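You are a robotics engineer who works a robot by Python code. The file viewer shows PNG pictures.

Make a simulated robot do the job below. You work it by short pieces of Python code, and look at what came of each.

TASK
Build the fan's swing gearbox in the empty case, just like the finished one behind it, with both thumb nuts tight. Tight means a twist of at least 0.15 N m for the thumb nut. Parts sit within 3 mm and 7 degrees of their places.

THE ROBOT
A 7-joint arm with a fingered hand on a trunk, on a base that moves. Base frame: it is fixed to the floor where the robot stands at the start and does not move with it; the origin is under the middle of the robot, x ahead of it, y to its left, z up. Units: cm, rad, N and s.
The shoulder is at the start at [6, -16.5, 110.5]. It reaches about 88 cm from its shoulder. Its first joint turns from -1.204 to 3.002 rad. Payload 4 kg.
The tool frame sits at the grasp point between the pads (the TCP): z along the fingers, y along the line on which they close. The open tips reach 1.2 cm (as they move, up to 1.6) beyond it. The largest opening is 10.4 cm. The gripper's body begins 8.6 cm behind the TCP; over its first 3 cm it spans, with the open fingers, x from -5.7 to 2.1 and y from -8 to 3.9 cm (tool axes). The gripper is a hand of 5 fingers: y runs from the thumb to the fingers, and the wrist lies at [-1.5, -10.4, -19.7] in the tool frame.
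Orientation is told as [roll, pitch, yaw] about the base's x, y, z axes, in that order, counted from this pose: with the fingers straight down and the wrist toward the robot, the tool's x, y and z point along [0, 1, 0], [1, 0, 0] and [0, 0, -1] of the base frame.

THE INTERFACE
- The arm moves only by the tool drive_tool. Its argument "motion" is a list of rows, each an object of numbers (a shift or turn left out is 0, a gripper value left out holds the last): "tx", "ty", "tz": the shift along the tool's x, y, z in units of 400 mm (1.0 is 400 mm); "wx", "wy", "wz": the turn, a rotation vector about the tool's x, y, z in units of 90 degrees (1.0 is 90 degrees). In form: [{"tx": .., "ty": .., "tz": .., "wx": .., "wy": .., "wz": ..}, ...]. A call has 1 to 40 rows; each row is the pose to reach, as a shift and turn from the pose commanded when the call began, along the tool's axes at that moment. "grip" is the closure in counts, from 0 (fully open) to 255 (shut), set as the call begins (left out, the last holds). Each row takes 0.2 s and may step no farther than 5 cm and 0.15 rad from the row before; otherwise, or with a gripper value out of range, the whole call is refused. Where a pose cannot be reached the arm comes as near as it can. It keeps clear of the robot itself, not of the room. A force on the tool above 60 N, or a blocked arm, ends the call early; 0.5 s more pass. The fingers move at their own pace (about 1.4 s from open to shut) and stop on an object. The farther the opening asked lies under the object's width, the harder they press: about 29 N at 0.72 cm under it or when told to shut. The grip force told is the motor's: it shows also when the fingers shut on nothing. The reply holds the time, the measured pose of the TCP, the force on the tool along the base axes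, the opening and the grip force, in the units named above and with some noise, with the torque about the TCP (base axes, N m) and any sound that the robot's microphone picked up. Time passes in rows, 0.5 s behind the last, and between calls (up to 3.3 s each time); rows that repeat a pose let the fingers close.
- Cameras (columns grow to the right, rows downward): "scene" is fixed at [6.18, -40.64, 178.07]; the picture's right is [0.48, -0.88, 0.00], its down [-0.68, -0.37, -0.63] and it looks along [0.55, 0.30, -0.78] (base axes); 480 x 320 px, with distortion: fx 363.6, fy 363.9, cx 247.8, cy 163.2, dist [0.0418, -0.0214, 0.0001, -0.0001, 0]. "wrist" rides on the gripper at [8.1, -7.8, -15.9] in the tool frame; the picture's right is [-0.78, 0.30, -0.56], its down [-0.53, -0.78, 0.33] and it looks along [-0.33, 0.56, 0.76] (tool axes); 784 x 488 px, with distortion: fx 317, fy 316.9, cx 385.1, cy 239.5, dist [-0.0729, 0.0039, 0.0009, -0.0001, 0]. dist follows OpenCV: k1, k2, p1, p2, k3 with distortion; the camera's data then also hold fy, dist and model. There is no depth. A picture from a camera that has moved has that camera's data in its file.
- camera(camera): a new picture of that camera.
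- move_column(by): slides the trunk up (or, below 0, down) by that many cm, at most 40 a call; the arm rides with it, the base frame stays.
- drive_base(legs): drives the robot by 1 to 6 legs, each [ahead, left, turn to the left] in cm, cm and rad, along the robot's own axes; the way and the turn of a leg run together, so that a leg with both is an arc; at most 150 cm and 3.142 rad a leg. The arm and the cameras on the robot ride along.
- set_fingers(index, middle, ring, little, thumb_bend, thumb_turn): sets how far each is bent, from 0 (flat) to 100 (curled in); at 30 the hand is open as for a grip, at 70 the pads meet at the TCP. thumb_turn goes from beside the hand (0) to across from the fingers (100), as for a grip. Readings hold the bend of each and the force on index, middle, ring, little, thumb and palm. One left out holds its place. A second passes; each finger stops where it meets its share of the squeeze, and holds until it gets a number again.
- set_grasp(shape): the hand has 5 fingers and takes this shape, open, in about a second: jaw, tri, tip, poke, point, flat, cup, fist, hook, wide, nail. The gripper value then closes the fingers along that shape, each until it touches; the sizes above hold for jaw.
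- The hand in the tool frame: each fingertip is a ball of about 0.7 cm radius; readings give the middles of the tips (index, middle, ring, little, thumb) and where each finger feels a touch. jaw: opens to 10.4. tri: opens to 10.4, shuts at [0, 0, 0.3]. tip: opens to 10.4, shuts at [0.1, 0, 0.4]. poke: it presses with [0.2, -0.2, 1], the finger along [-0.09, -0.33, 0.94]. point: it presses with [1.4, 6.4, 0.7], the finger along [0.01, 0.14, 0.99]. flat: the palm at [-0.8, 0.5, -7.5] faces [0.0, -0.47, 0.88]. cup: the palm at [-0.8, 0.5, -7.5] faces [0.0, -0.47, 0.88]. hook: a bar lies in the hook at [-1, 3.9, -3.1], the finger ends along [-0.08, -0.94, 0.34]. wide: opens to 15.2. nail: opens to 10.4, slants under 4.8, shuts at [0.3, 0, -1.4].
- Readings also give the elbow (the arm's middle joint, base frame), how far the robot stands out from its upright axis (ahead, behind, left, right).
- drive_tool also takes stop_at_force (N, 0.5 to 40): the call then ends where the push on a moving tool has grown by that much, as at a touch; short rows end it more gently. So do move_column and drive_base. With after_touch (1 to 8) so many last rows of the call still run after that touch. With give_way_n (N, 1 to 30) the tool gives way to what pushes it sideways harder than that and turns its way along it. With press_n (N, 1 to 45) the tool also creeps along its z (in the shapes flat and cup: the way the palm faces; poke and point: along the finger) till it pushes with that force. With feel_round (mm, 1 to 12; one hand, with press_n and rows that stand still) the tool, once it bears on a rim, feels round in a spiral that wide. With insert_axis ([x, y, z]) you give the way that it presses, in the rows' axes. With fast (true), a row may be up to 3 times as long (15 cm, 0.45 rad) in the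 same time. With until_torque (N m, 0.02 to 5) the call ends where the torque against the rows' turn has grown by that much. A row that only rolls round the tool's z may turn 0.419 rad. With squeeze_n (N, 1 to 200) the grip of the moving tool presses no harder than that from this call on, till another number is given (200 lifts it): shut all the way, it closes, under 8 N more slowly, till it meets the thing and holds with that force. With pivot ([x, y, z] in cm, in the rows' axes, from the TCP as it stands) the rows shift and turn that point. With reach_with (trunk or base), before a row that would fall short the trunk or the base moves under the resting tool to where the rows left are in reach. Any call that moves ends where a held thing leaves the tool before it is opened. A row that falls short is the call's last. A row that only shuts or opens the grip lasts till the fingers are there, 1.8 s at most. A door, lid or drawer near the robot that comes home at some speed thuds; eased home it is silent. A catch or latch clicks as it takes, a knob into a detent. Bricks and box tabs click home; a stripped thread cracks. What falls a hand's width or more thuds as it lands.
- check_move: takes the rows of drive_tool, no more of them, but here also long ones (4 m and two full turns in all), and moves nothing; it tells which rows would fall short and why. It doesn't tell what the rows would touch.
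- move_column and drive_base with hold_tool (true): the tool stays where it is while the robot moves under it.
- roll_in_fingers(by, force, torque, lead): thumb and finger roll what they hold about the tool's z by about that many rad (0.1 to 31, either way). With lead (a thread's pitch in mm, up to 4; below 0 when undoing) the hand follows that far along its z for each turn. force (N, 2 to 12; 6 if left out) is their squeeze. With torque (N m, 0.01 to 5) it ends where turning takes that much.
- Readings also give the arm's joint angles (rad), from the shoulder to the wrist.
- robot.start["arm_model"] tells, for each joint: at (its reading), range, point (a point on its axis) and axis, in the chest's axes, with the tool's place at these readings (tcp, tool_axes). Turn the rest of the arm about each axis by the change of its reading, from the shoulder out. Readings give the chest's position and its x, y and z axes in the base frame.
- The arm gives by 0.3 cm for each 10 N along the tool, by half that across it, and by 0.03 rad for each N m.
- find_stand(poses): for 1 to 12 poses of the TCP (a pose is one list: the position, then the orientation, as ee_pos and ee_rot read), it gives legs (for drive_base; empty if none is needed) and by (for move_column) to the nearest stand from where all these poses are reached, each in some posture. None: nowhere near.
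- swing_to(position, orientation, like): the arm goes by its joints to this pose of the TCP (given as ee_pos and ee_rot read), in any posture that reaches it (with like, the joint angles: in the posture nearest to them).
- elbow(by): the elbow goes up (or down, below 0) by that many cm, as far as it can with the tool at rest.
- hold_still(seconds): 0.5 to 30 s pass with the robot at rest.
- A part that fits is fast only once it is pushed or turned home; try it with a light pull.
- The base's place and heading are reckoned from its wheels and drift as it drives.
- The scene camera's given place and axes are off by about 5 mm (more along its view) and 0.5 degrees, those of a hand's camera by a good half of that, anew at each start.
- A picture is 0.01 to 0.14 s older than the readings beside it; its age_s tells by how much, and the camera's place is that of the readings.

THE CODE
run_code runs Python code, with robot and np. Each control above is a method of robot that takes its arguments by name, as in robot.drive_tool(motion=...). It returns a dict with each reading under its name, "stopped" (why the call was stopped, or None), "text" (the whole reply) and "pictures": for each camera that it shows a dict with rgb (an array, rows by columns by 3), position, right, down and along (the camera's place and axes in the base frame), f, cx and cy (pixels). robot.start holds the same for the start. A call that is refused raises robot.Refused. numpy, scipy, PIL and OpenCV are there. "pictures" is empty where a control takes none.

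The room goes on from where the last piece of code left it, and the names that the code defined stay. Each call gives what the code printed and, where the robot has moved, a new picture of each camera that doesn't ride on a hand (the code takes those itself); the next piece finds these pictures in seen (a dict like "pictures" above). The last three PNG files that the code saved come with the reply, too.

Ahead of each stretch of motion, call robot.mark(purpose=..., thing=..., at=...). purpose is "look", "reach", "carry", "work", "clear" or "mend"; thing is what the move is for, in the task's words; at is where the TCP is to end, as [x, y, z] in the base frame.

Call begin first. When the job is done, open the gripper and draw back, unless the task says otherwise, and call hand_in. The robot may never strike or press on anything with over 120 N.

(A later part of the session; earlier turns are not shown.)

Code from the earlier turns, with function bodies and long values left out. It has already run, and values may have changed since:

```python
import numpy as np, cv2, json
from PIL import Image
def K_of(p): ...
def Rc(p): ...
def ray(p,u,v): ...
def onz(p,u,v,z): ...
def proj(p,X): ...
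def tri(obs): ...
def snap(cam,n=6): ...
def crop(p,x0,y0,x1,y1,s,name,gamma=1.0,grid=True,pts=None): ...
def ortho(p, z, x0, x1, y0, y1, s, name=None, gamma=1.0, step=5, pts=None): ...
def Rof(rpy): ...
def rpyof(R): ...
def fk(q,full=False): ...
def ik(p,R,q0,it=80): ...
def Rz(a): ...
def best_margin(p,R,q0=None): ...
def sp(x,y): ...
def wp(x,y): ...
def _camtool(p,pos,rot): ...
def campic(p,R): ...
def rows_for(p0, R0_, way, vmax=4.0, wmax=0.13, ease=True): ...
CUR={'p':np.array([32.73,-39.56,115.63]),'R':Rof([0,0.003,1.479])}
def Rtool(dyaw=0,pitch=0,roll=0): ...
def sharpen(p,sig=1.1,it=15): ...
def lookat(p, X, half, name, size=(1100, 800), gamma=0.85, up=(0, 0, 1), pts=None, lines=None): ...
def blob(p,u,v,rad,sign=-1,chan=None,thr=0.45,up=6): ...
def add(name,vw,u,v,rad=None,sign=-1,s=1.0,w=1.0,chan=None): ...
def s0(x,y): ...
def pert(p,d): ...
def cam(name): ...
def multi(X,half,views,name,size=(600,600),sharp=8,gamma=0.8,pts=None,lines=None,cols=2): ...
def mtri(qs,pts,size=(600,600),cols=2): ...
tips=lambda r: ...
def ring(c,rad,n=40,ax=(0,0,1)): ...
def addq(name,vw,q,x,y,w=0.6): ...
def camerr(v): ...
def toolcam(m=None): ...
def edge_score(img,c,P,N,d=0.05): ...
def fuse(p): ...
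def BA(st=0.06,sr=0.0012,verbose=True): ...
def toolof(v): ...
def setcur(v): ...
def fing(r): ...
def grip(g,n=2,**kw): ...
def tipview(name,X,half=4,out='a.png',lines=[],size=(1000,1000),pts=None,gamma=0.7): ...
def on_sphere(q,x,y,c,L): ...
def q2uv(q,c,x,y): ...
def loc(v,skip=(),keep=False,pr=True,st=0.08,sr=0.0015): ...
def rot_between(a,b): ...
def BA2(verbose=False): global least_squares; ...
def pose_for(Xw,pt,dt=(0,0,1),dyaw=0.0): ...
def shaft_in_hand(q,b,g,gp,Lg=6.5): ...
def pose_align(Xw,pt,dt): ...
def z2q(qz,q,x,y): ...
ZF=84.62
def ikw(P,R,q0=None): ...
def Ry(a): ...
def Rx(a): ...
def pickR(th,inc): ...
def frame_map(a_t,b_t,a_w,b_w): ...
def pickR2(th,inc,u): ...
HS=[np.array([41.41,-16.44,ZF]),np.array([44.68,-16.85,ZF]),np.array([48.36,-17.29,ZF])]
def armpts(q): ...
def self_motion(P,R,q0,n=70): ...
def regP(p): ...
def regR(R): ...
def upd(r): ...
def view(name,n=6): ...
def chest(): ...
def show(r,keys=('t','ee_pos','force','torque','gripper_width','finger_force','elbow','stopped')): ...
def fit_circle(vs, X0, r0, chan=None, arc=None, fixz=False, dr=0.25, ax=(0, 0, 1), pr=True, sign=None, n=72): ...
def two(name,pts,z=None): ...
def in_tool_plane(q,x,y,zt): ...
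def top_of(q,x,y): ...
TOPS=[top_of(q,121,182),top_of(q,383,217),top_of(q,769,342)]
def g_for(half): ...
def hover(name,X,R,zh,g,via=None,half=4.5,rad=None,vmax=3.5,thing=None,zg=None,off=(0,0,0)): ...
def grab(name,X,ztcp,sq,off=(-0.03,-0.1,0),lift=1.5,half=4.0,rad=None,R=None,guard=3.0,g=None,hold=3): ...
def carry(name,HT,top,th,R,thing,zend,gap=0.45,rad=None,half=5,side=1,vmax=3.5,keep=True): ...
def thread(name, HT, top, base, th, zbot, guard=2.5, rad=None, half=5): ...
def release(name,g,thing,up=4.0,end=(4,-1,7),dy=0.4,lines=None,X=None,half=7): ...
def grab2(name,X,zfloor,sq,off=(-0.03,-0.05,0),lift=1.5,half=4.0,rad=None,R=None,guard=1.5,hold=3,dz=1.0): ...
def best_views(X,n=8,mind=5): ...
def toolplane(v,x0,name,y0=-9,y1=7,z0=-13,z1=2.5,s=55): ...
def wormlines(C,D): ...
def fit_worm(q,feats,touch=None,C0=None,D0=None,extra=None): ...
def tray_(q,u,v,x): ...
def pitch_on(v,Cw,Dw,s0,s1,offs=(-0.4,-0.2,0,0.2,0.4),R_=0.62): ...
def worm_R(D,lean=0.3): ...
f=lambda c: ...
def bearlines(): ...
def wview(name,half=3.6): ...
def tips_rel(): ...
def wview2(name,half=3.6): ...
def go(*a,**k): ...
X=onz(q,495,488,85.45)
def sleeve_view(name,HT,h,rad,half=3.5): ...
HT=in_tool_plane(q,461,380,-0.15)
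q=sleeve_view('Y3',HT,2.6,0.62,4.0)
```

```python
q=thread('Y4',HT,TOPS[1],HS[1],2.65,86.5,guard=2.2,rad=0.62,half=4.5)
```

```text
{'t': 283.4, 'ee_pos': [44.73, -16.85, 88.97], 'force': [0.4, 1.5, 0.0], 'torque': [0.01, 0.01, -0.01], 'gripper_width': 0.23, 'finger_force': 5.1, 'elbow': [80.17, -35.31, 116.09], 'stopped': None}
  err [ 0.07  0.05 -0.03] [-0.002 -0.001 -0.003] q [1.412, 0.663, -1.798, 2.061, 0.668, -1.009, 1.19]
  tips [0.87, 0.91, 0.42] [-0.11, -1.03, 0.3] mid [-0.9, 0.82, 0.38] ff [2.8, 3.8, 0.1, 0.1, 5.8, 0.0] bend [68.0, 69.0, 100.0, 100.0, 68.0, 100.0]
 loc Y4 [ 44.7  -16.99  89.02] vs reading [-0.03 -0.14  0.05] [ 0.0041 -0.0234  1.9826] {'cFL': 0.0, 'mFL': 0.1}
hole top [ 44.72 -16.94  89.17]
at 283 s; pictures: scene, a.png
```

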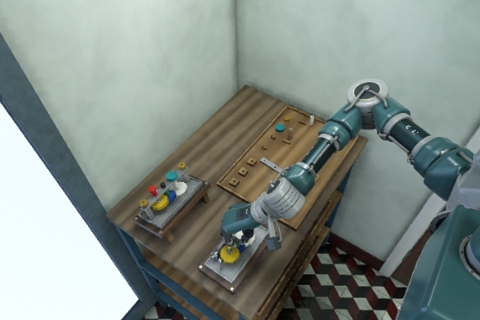

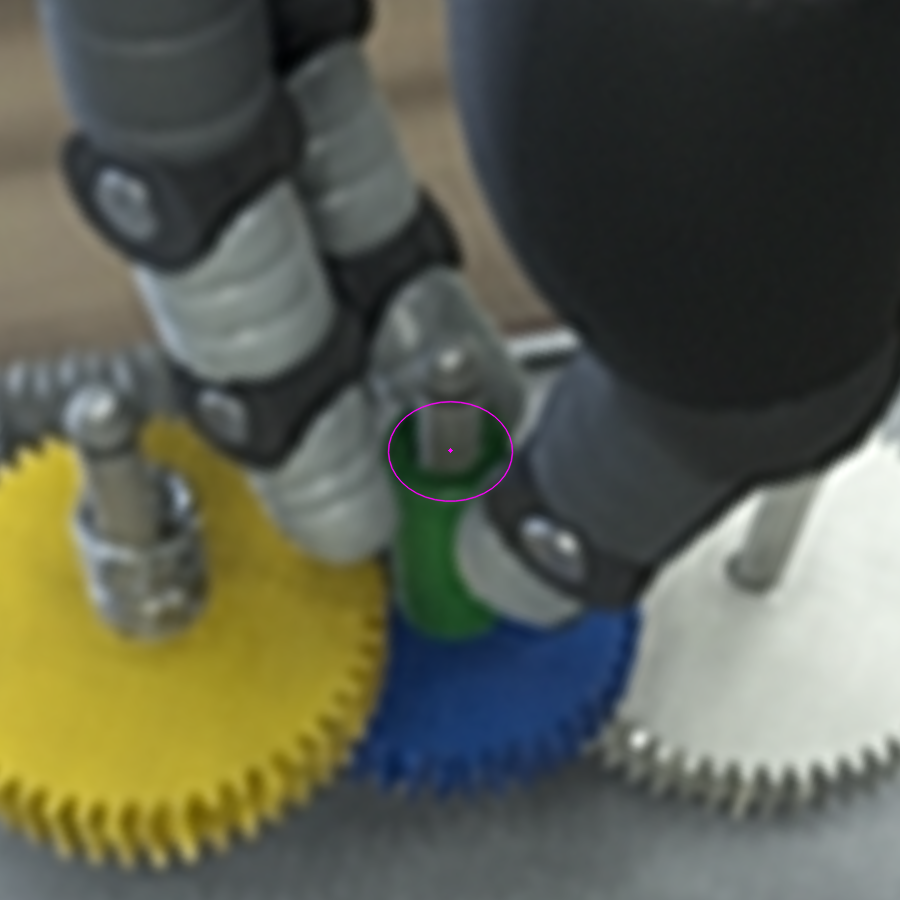

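```python
q=release('Y5',g_for(1.4),'the green sleeve',up=3.6,end=(4.5,-1,5.5),dy=0.2)
print(ikw([100.93,-16.68,86.2],Rtool(-1.5)),ikw([100.93,-16.68,86.2],Rtool(-0.9)))
bv=best_views([100.93,-16.68,85],8); print(bv)
qs=multi([100.93,-16.68,85],3.5,[v for d,v in bv[:6]],'b.png',size=(500,500),sharp=6,cols=3,pts=[np.array([100.93,-16.68,86.3])])
```

```text
{'gripper_width': 1.15, 'force': [-0.2, 0.4, -0.2], 'stopped': None}
{'t': 286.6, 'ee_pos': [49.32, -17.95, 94.57], 'force': [-1.1, 0.1, 0.7], 'torque': [0.01, -0.02, -0.01], 'gripper_width': 1.21, 'finger_force': 0.1, 'elbow': [82.08, -36.47, 119.72], 'stopped': None}
  err [0.12 0.04 0.05] [ 0.005 -0.007 -0.003] q [1.527, 0.733, -1.749, 2.19, 0.771, -1.279, 1.417]
 loc Y5 [ 49.15 -17.97  94.52] vs reading [-0.17 -0.02 -0.05] [-0.0068 -0.0045  1.6781] {'cFL': 0.1, 'cFR': 0.2, 'b2': 0.1, 'b3': 0.2, 'b4': 0.1}
(np.float64(0.6329122586585467), array([ 1.23104044,  1.13947018, -1.53000041,  1.27488006,  0.8509095 , -1.37421774,  1.80651542])) (np.float64(0.9750968937940485), array([ 0.88960371,  1.28570348, -1.1407095 ,  1.41422667,  0.79073067, -1.03203311,  1.25825678]))
[(25.6, 'O2'), (26.3, 'O1'), (43.1, 'X2'), (43.3, 'X1')]
at 287 s; pictures: scene, a.png, b.png
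```

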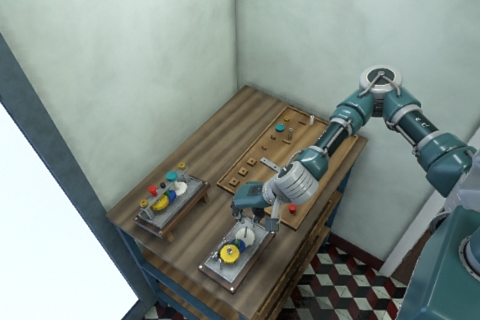

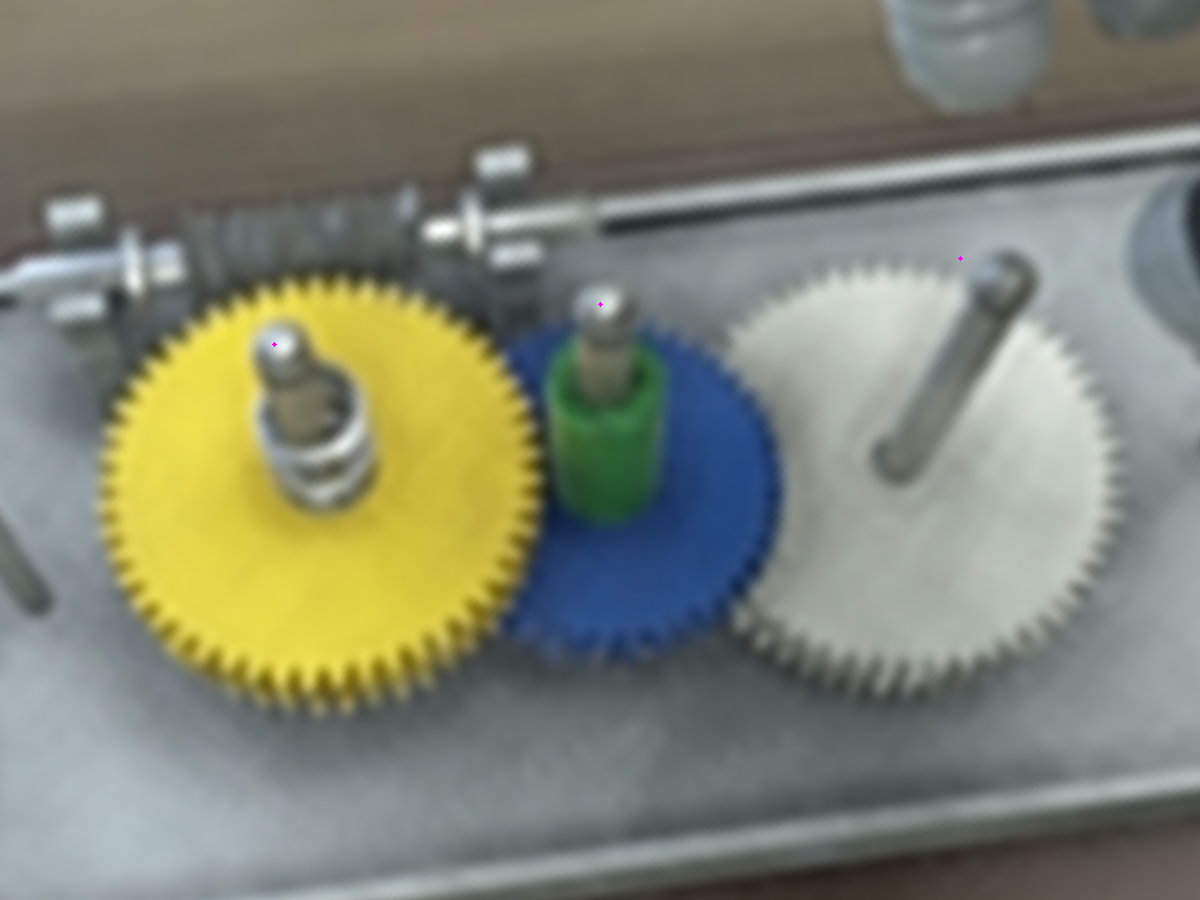

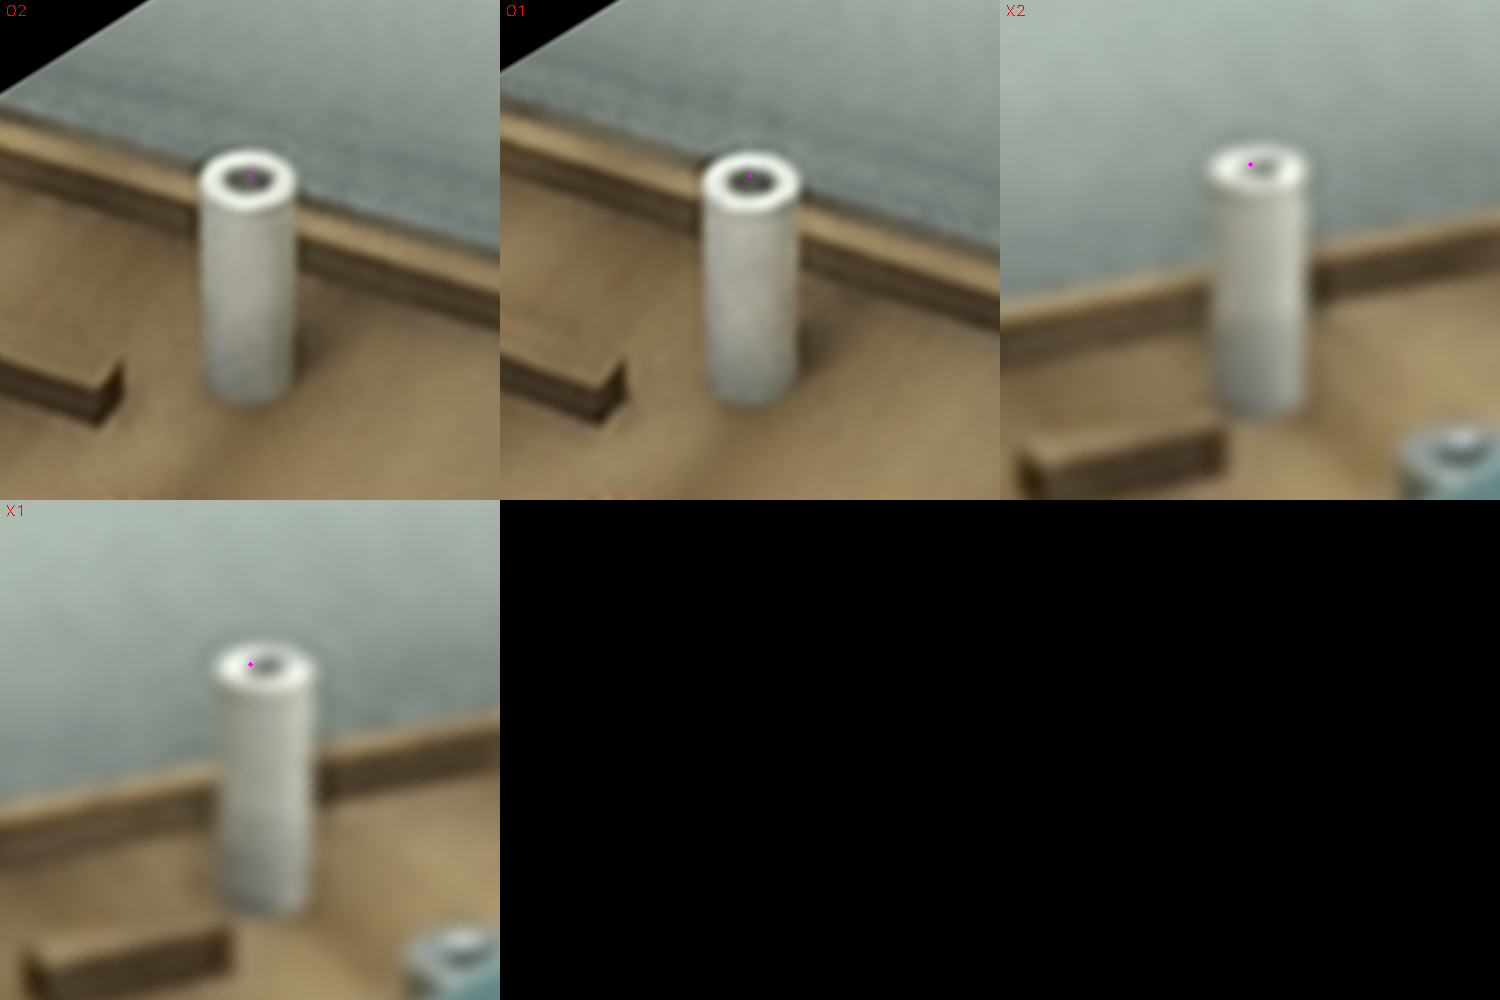

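```python
TOPS[0]=top_of(q,279,346); TOPS[1]=top_of(q,604,306); TOPS[2]=top_of(q,1004,277); print(TOPS)
Xw,e=mtri(qs,[(249,180),(751,181),(1260,168),(266,666)],(500,500),3); print(Xw,e)
for v,pts in (('O2',[(5,120),(495,270)]),('X1',[(5,305),(495,212)])):
    print([np.round(onz(qs[v],x,y,83.54),2) for x,y in pts])
wl=[np.array([[103.5-0.11*5,-42,z],[105.7+0.11*35,18,z]]) for z in(82.3,)]
wl=[np.linspace(a[0],a[1],30) for a in wl]
multi([106,-8,83],22,['S8','X1','O1','Q1'],'a.png',size=(800,700),sharp=3,lines=wl);
```

```text
[array([ 41.45829417, -16.47742489,  90.78      ]), array([ 44.7129106 , -16.88298188,  90.78      ]), array([ 48.71814166, -17.61270391,  90.78      ])]
[100.73562123 -16.75208913  86.32411306] 4.0
[array([104.67, -11.01,  83.54]), array([103.44, -19.72,  83.54])]
[array([104.01, -14.4 ,  83.54]), array([103.03, -22.56,  83.54])]
at 287 s; pictures: a.png
```

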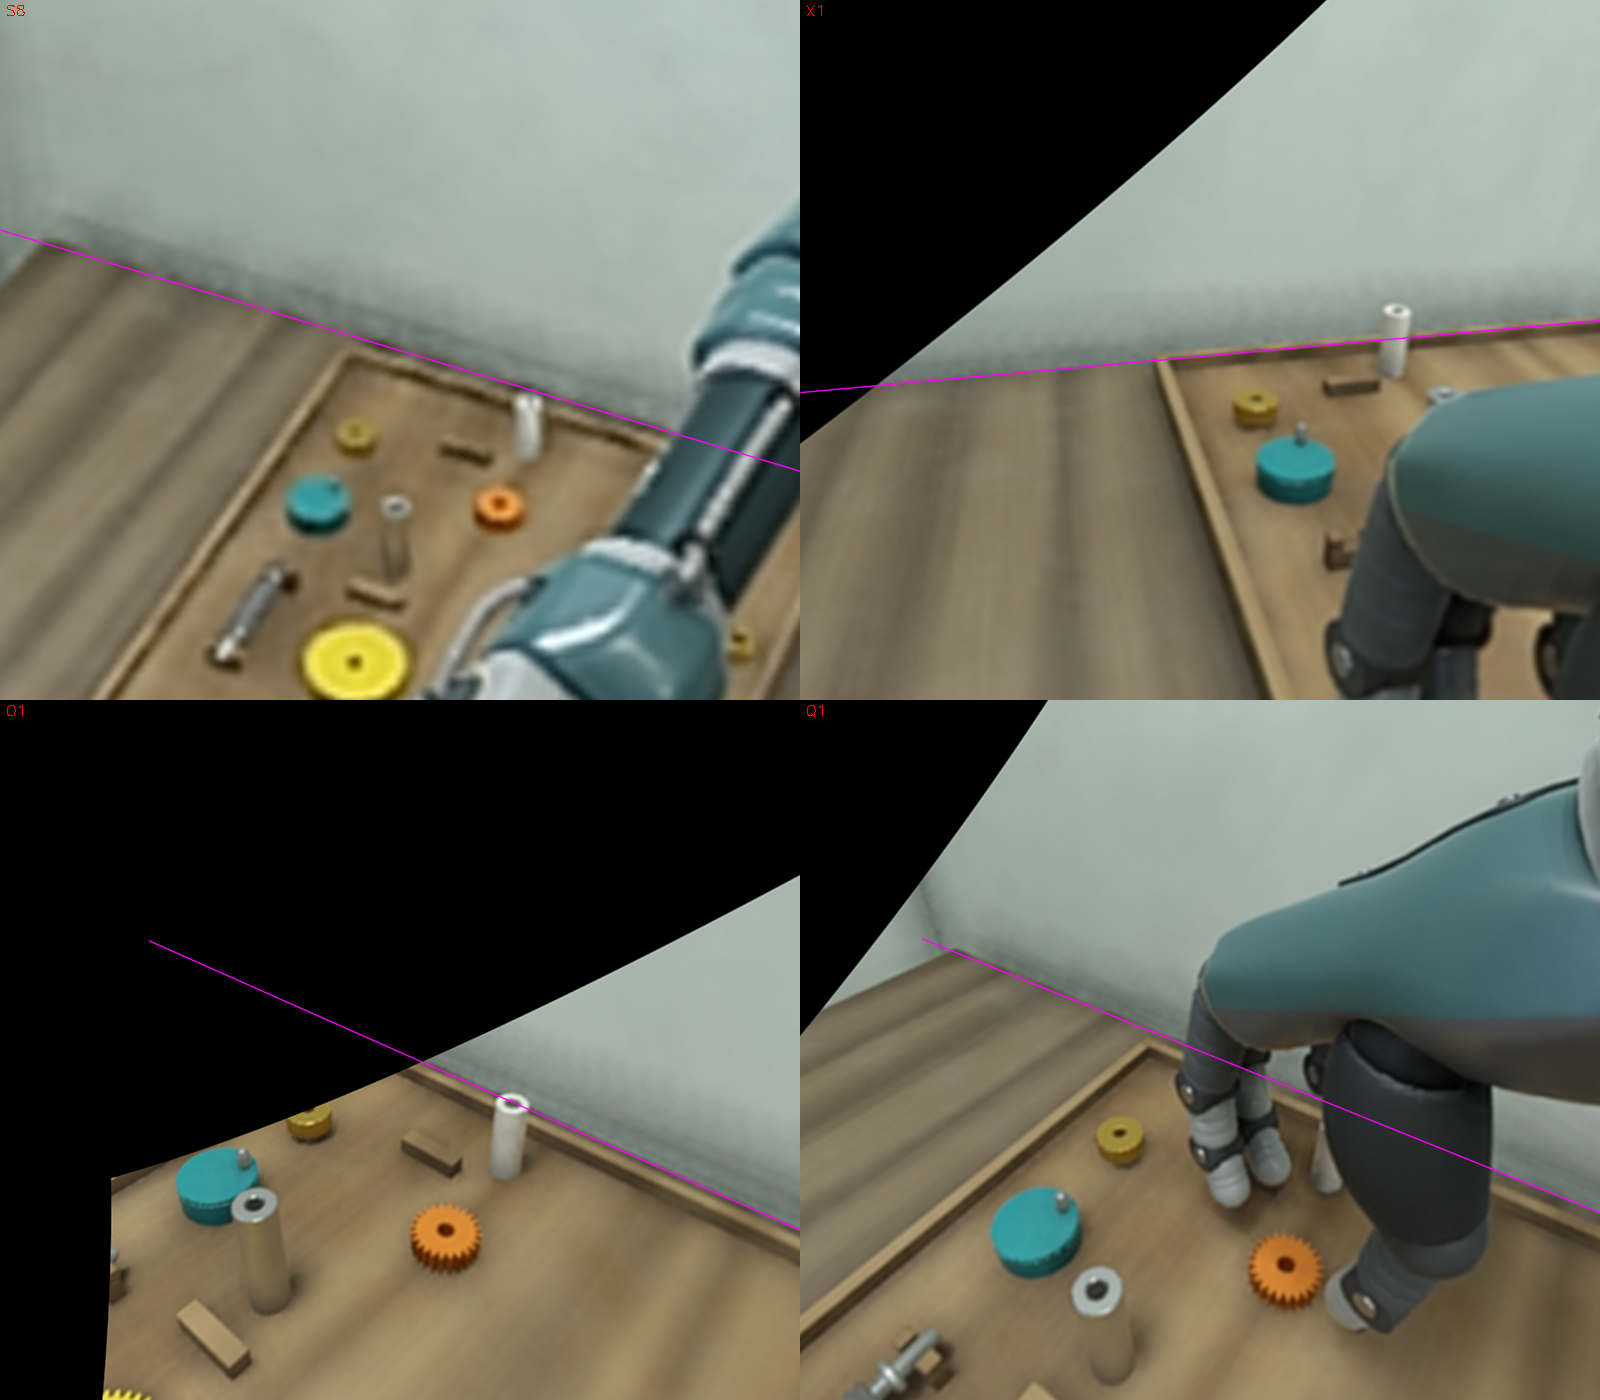

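```python
X=np.array([100.8,-16.72,86.32]); RWS=Rtool(-1.55,-0.13)
q=hover('Z1',X-[0.3,0,0],RWS,88.2,g_for(1.65),via=[(np.array([66,-18,95]),Rtool(-0.35,-0.04))],rad=0.62,thing='the white sleeve',zg=86.2,vmax=4.0,half=3.5,off=(0.0,0.05,0))
```

```text
{'t': 290.5, 'ee_pos': [100.5, -16.61, 88.4], 'force': [-0.2, 0.3, 0.5], 'torque': [0.0, -0.02, -0.01], 'gripper_width': 1.93, 'finger_force': 0.1, 'elbow': [89.35, -47.58, 117.71], 'stopped': None}
  err [0.05 0.11 0.21] [-0.006 -0.001 -0.002] q [1.414, 1.121, -1.766, 1.353, 0.815, -1.477, 1.96]
  tips [0.91, 1.74, 0.38] [-0.06, -1.69, 0.25] mid [-0.9, 1.65, 0.41] ff [0.1, 0.1, 0.1, 0.0, 0.0, 0.0] bend [63.0, 63.0, 95.0, 96.0, 63.0, 100.0]
 loc Z1 no landmarks [100.52 -16.74  88.41]
at 290 s; pictures: scene, a.png
```

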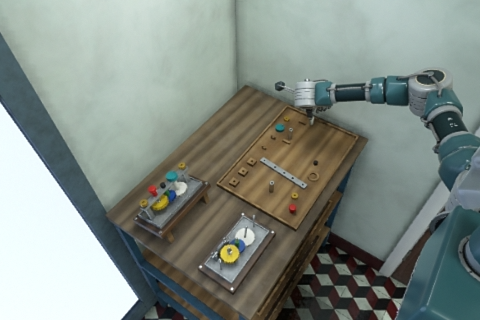

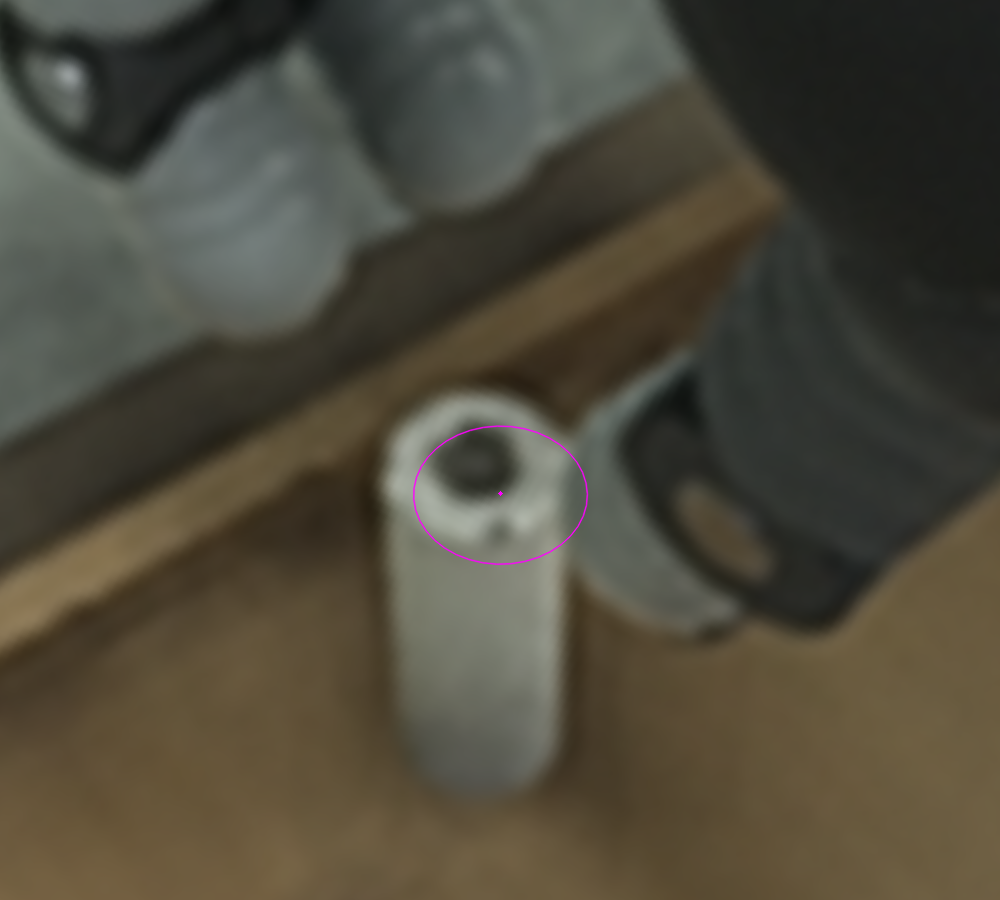

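```python
X=onz(q,475,463,86.32); print(X, onz(q,480,735,82.83)); CUR['thing']='the white sleeve'
q=grab('Z2',X,86.22,5.0,off=(0.0,0.08,0),rad=0.62,half=3.5,R=RWS)
q=sleeve_view('Z2',np.array([0.0,0.08,-0.1]),3.5,0.62)
```

```text
[100.82292001 -16.7795685   86.32      ] [100.74991861 -16.73359576  82.83      ]
{'t': 292.0, 'ee_pos': [100.78, -16.71, 86.09], 'force': [0.6, 0.4, -0.3], 'torque': [-0.01, 0.02, 0.01], 'gripper_width': 1.93, 'finger_force': 0.0, 'elbow': [89.15, -47.3, 116.64], 'stopped': None}
  err [ 0.04  0.06 -0.12] [0.    0.003 0.   ] q [1.367, 1.105, -1.766, 1.318, 0.808, -1.428, 1.984]
  tips [0.87, 1.14, 0.42] [-0.05, -1.05, 0.28] mid [-0.93, 1.0, 0.37] ff [2.1, 1.9, 0.0, 0.0, 3.5, 0.1] bend [67.0, 68.0, 98.0, 99.0, 68.0, 100.0]
[[0.49, 0.74, 0.34], [-0.49, 0.58, 0.26], None, None, [-0.06, -0.38, 0.35]]
  tips [0.82, 1.01, 0.42] [-0.05, -1.05, 0.28] mid [-0.9, 0.87, 0.39] ff [2.6, 2.3, 0.0, 0.0, 3.9, 0.0] bend [67.0, 69.0, 100.0, 100.0, 69.0, 100.0]
[[0.52, 0.65, 0.42], [-0.53, 0.52, 0.31], None, None, [0.0, -0.5, 0.44]] None
 loc Z2 no landmarks [100.76 -16.86  87.5 ]
at 295 s; pictures: scene, a.png
```

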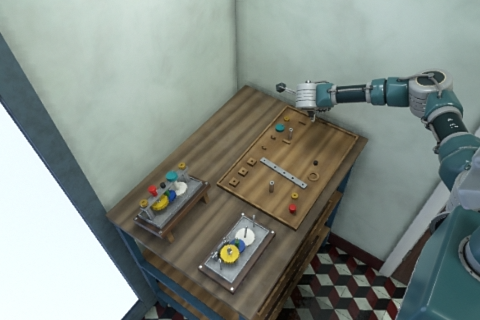

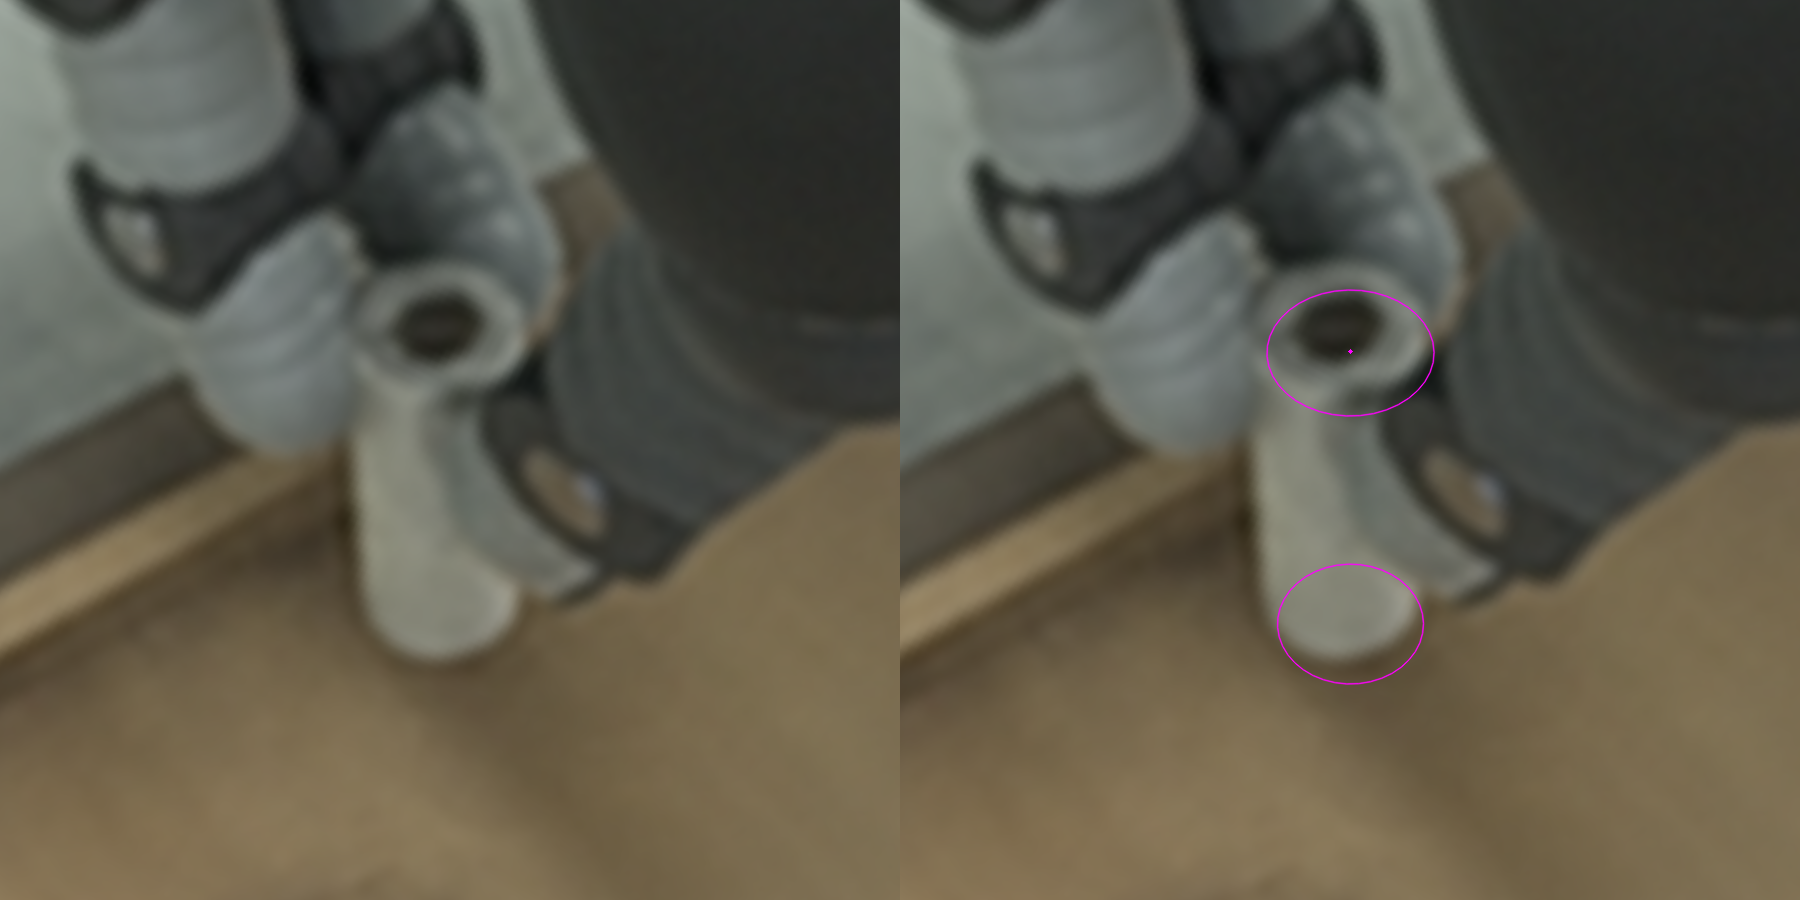

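```python
HT=in_tool_plane(q,438,326,-0.25); print(HT)
q=carry('Z3',HT,TOPS[2],3.5,Rtool(0.5,-0.13),'the white sleeve',88.8,rad=0.62,half=4.0,gap=0.5)
q=sleeve_view('Z3',HT,3.5,0.64,4.0)
```

```text
[ 0.00536857  0.23397391 -0.25      ]
{'t': 299.1, 'ee_pos': [48.78, -17.93, 94.46], 'force': [0.1, 0.2, -0.1], 'torque': [-0.01, -0.02, 0.0], 'gripper_width': 0.33, 'finger_force': 5.1, 'elbow': [84.64, -39.5, 119.07], 'stopped': None}
  err [-0.02 -0.14 -0.14] [ 0.001 -0.004 -0.002] q [1.508, 0.848, -1.78, 2.229, 0.658, -0.99, 1.18]
  tips [0.82, 1.01, 0.42] [0.0, -0.94, 0.34] mid [-0.9, 0.87, 0.39] ff [2.8, 2.4, 0.0, 0.0, 4.2, 0.0] bend [67.0, 68.0, 100.0, 100.0, 69.0, 100.0]
[[0.51, 0.69, 0.38], [-0.49, 0.61, 0.3], None, None, [0.01, -0.47, 0.42]]
 loc Z3 [ 48.62 -17.91  94.53] vs reading [-0.16  0.02  0.07] [-0.0047 -0.1288  1.9812] {'cFL': 0.1, 'cFR': 0.4, 'b1': 0.2, 's2b': 0.1, 's3b': 0.1}
hole top [ 48.54 -17.73  94.81] target [ 48.72 -17.61  90.78]
at 299 s; pictures: scene, a.png
```

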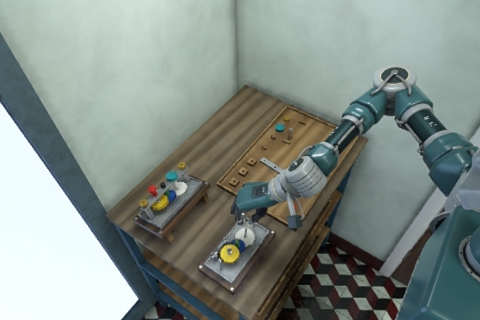

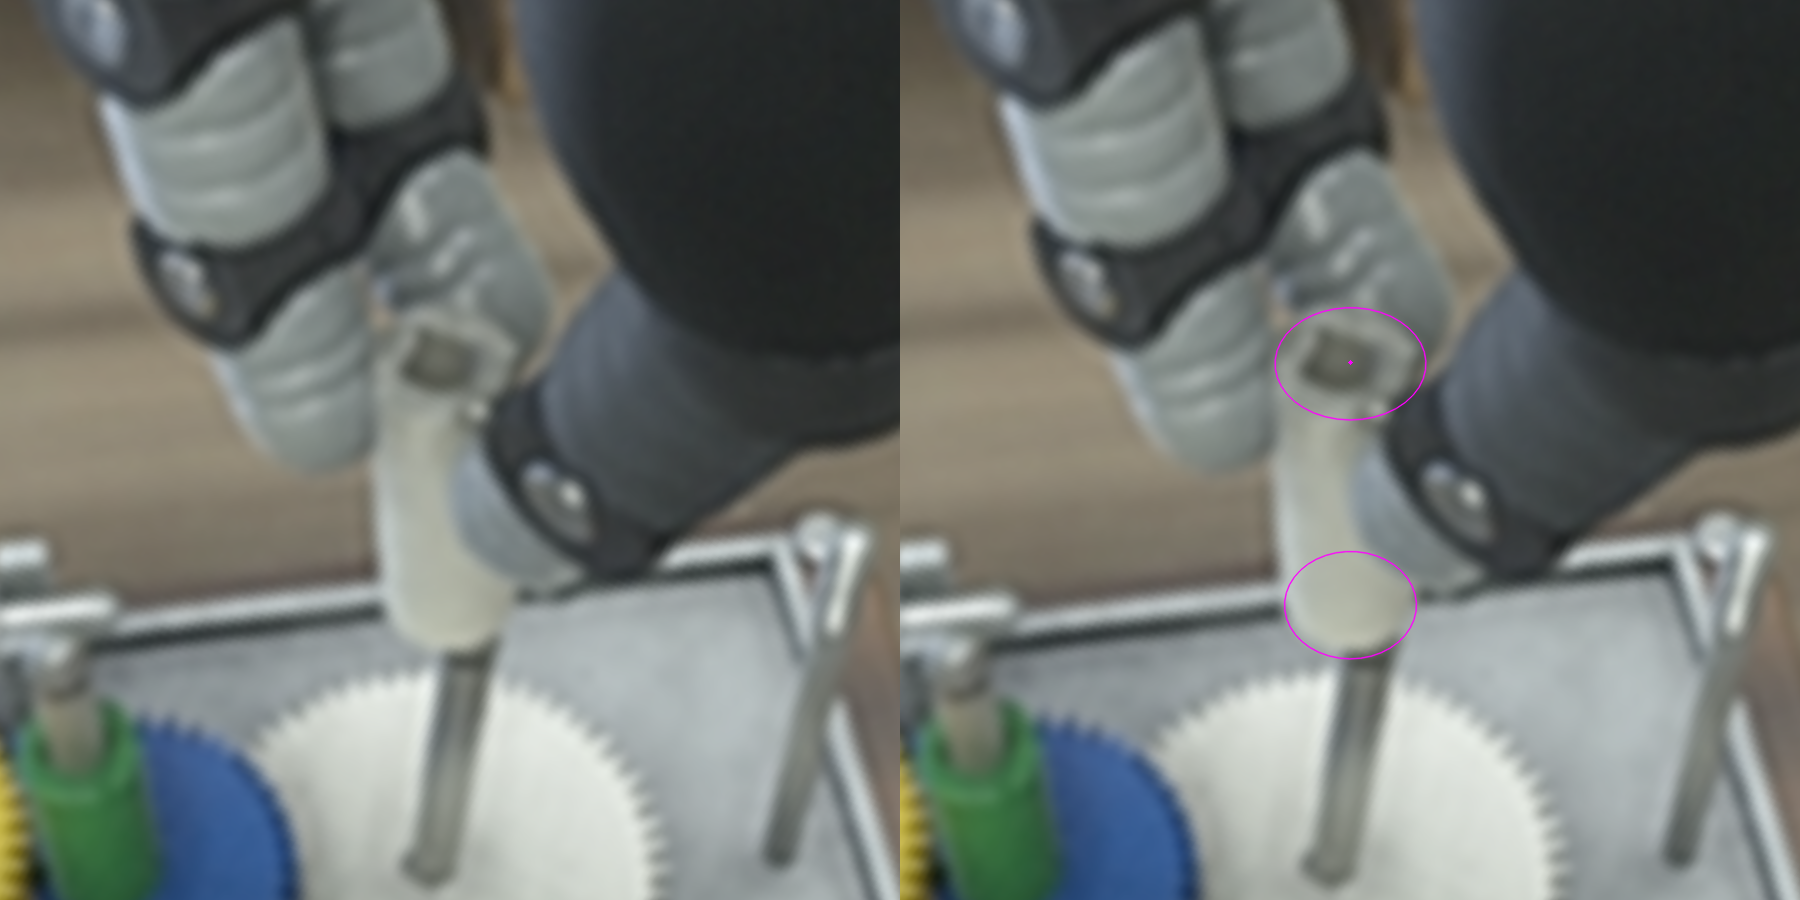

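```python
HT=in_tool_plane(q,447,360,-0.25); print(HT)
q=thread('Z4',HT,TOPS[2],HS[2],3.5,85.55,guard=2.2,rad=0.62,half=4.5)
```

```text
[ 0.01240651  0.26598131 -0.25      ]
{'t': 303.3, 'ee_pos': [48.7, -17.37, 88.78], 'force': [-0.5, -0.1, 0.1], 'torque': [-0.02, -0.02, 0.0], 'gripper_width': 0.46, 'finger_force': 5.1, 'elbow': [84.21, -38.81, 115.67], 'stopped': None}
  err [0.24 0.13 0.01] [-0.001 -0.001 -0.004] q [1.395, 0.817, -1.826, 2.15, 0.499, -0.929, 1.23]
  tips [0.93, 1.01, 0.29] [-0.06, -1.04, 0.38] mid [-0.9, 0.87, 0.39] ff [2.3, 2.1, 0.0, 0.0, 4.0, 0.0] bend [68.0, 68.0, 100.0, 100.0, 69.0, 100.0]
 loc Z4 [ 48.56 -17.41  88.76] vs reading [-0.14 -0.04 -0.02] [-0.004  -0.128   1.9792] {'cFL': 0.1, 'cFR': 0.1, 'b1': 0.7}
hole top [ 48.45 -17.2   89.04]
at 303 s; pictures: scene, a.png
```

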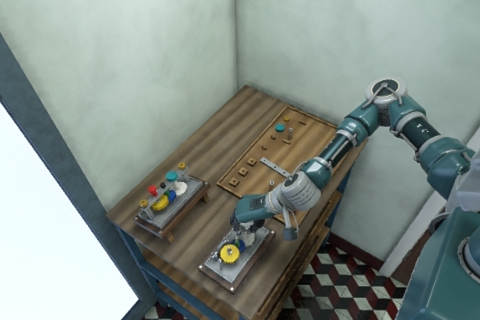

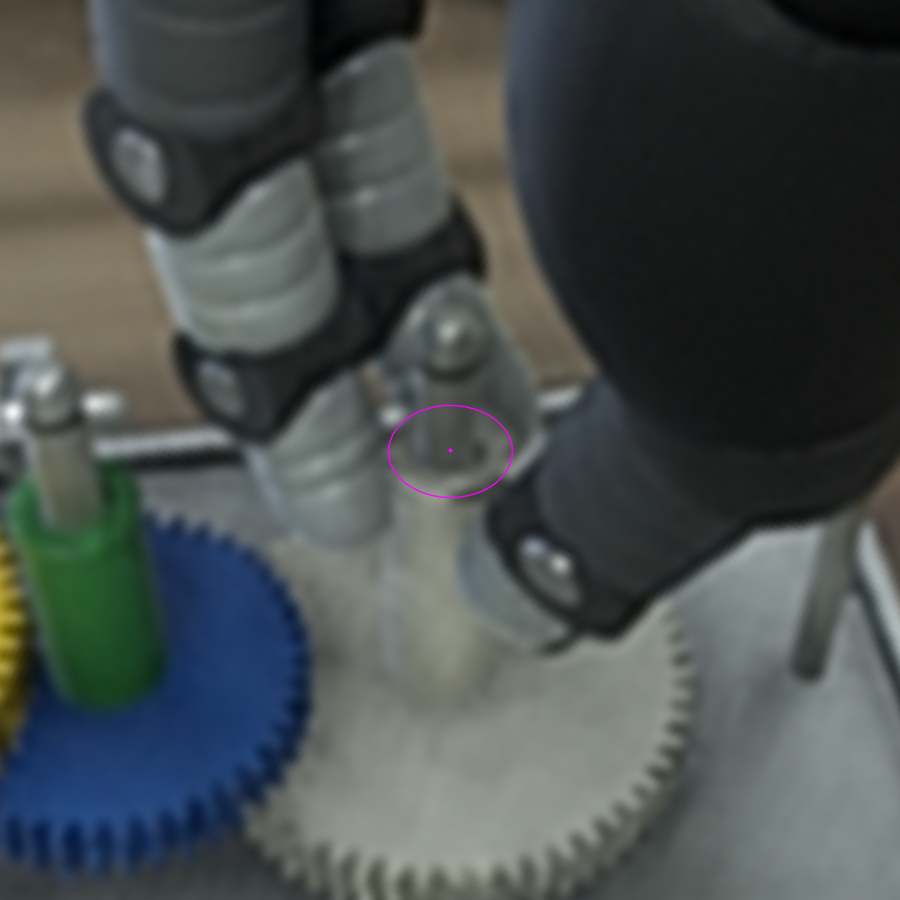

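```python
q=release('Z5',g_for(1.45),'the white sleeve',up=3.6,end=(3.0,2.0,6.0),dy=0.3,X=np.array([47,-17,87.5]),half=8)
```

```text
{'gripper_width': 1.52, 'force': [0.0, -0.7, -0.9], 'stopped': None}
{'t': 306.5, 'ee_pos': [51.55, -15.51, 94.66], 'force': [-0.8, -0.5, 0.1], 'torque': [-0.03, 0.01, 0.02], 'gripper_width': 1.52, 'finger_force': 0.1, 'elbow': [83.78, -38.77, 119.98], 'stopped': None}
  err [-0.01 -0.1  -0.1 ] [ 0.002  0.006 -0.001] q [1.529, 0.812, -1.747, 2.107, 0.834, -1.107, 1.201]
 loc Z5 [ 51.49 -15.53  94.75] vs reading [-0.06 -0.02  0.09] [ 0.0036 -0.0011  1.782 ] {'cFL': 0.1, 'cFR': 0.5, 'b1': 0.1, 'b2': 0.1, 'b3': 0.1, 's3b': 0.1}
at 307 s; pictures: scene, a.png
```

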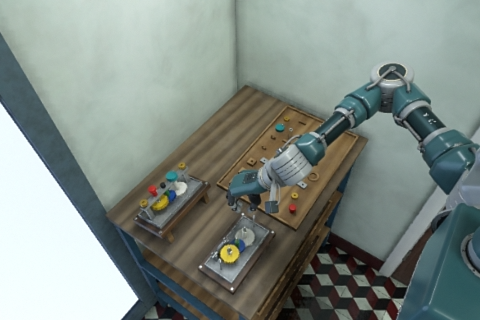

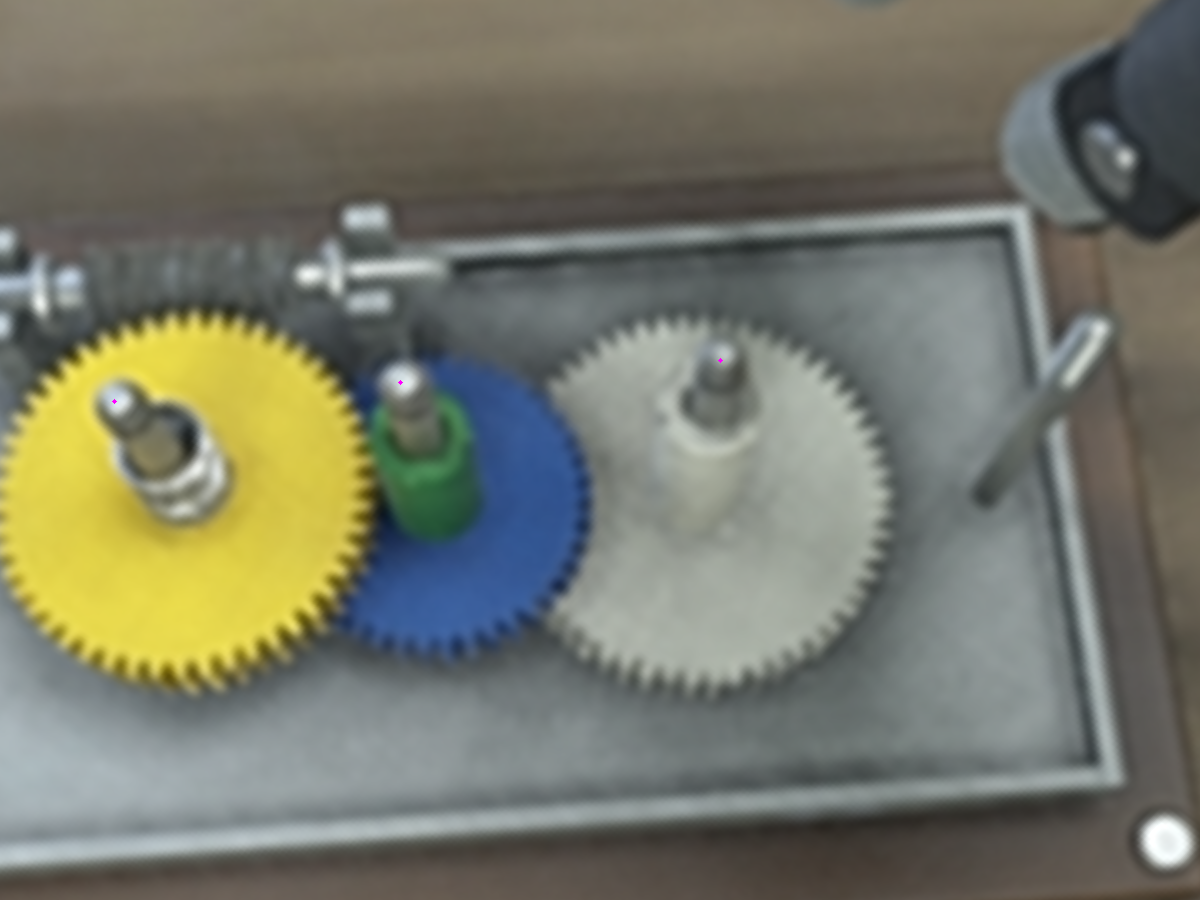

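```python
TOPS[0]=top_of(q,119,403); TOPS[1]=top_of(q,403,383); TOPS[2]=top_of(q,722,359); print(TOPS)
SL=np.array([37.59,-15.97,91.0]); SR=np.array([52.73,-17.84,91.0])
def stl(S): return [ring(S,0.25),ring([S[0],S[1],ZF],0.25)]
print(best_views(SL,10),best_views(SR,10))
qa=multi(SL-[0,0,2.5],3.6,['R1','X3','U5','V3'],'a.png',size=(450,700),sharp=6,cols=4,lines=stl(SL))
qb=multi(SR-[0,0,2.5],3.6,['Z5','Z3','L7','Y1'],'b.png',size=(450,700),sharp=6,cols=4,lines=stl(SR))
```

```text
[array([ 41.46438239, -16.48165138,  90.78      ]), array([ 44.70829132, -16.86690195,  90.78      ]), array([ 48.38632418, -17.28450018,  90.78      ])]
[(13.4, 'U2'), (13.5, 'U3'), (13.9, 'U4'), (14.3, 'H10'), (14.3, 'H9'), (14.7, 'U1'), (14.9, 'H8'), (15.4, 'H5'), (15.5, 'H3'), (15.5, 'H7')] [(19.9, 'N4'), (20.2, 'Y4'), (21.6, 'X4'), (21.7, 'P2'), (22.1, 'M0'), (22.9, 'N3'), (23.3, 'V4'), (23.6, 'Y3'), (23.9, 'R1'), (24.2, 'P1')]
at 307 s; pictures: a.png, b.png
```

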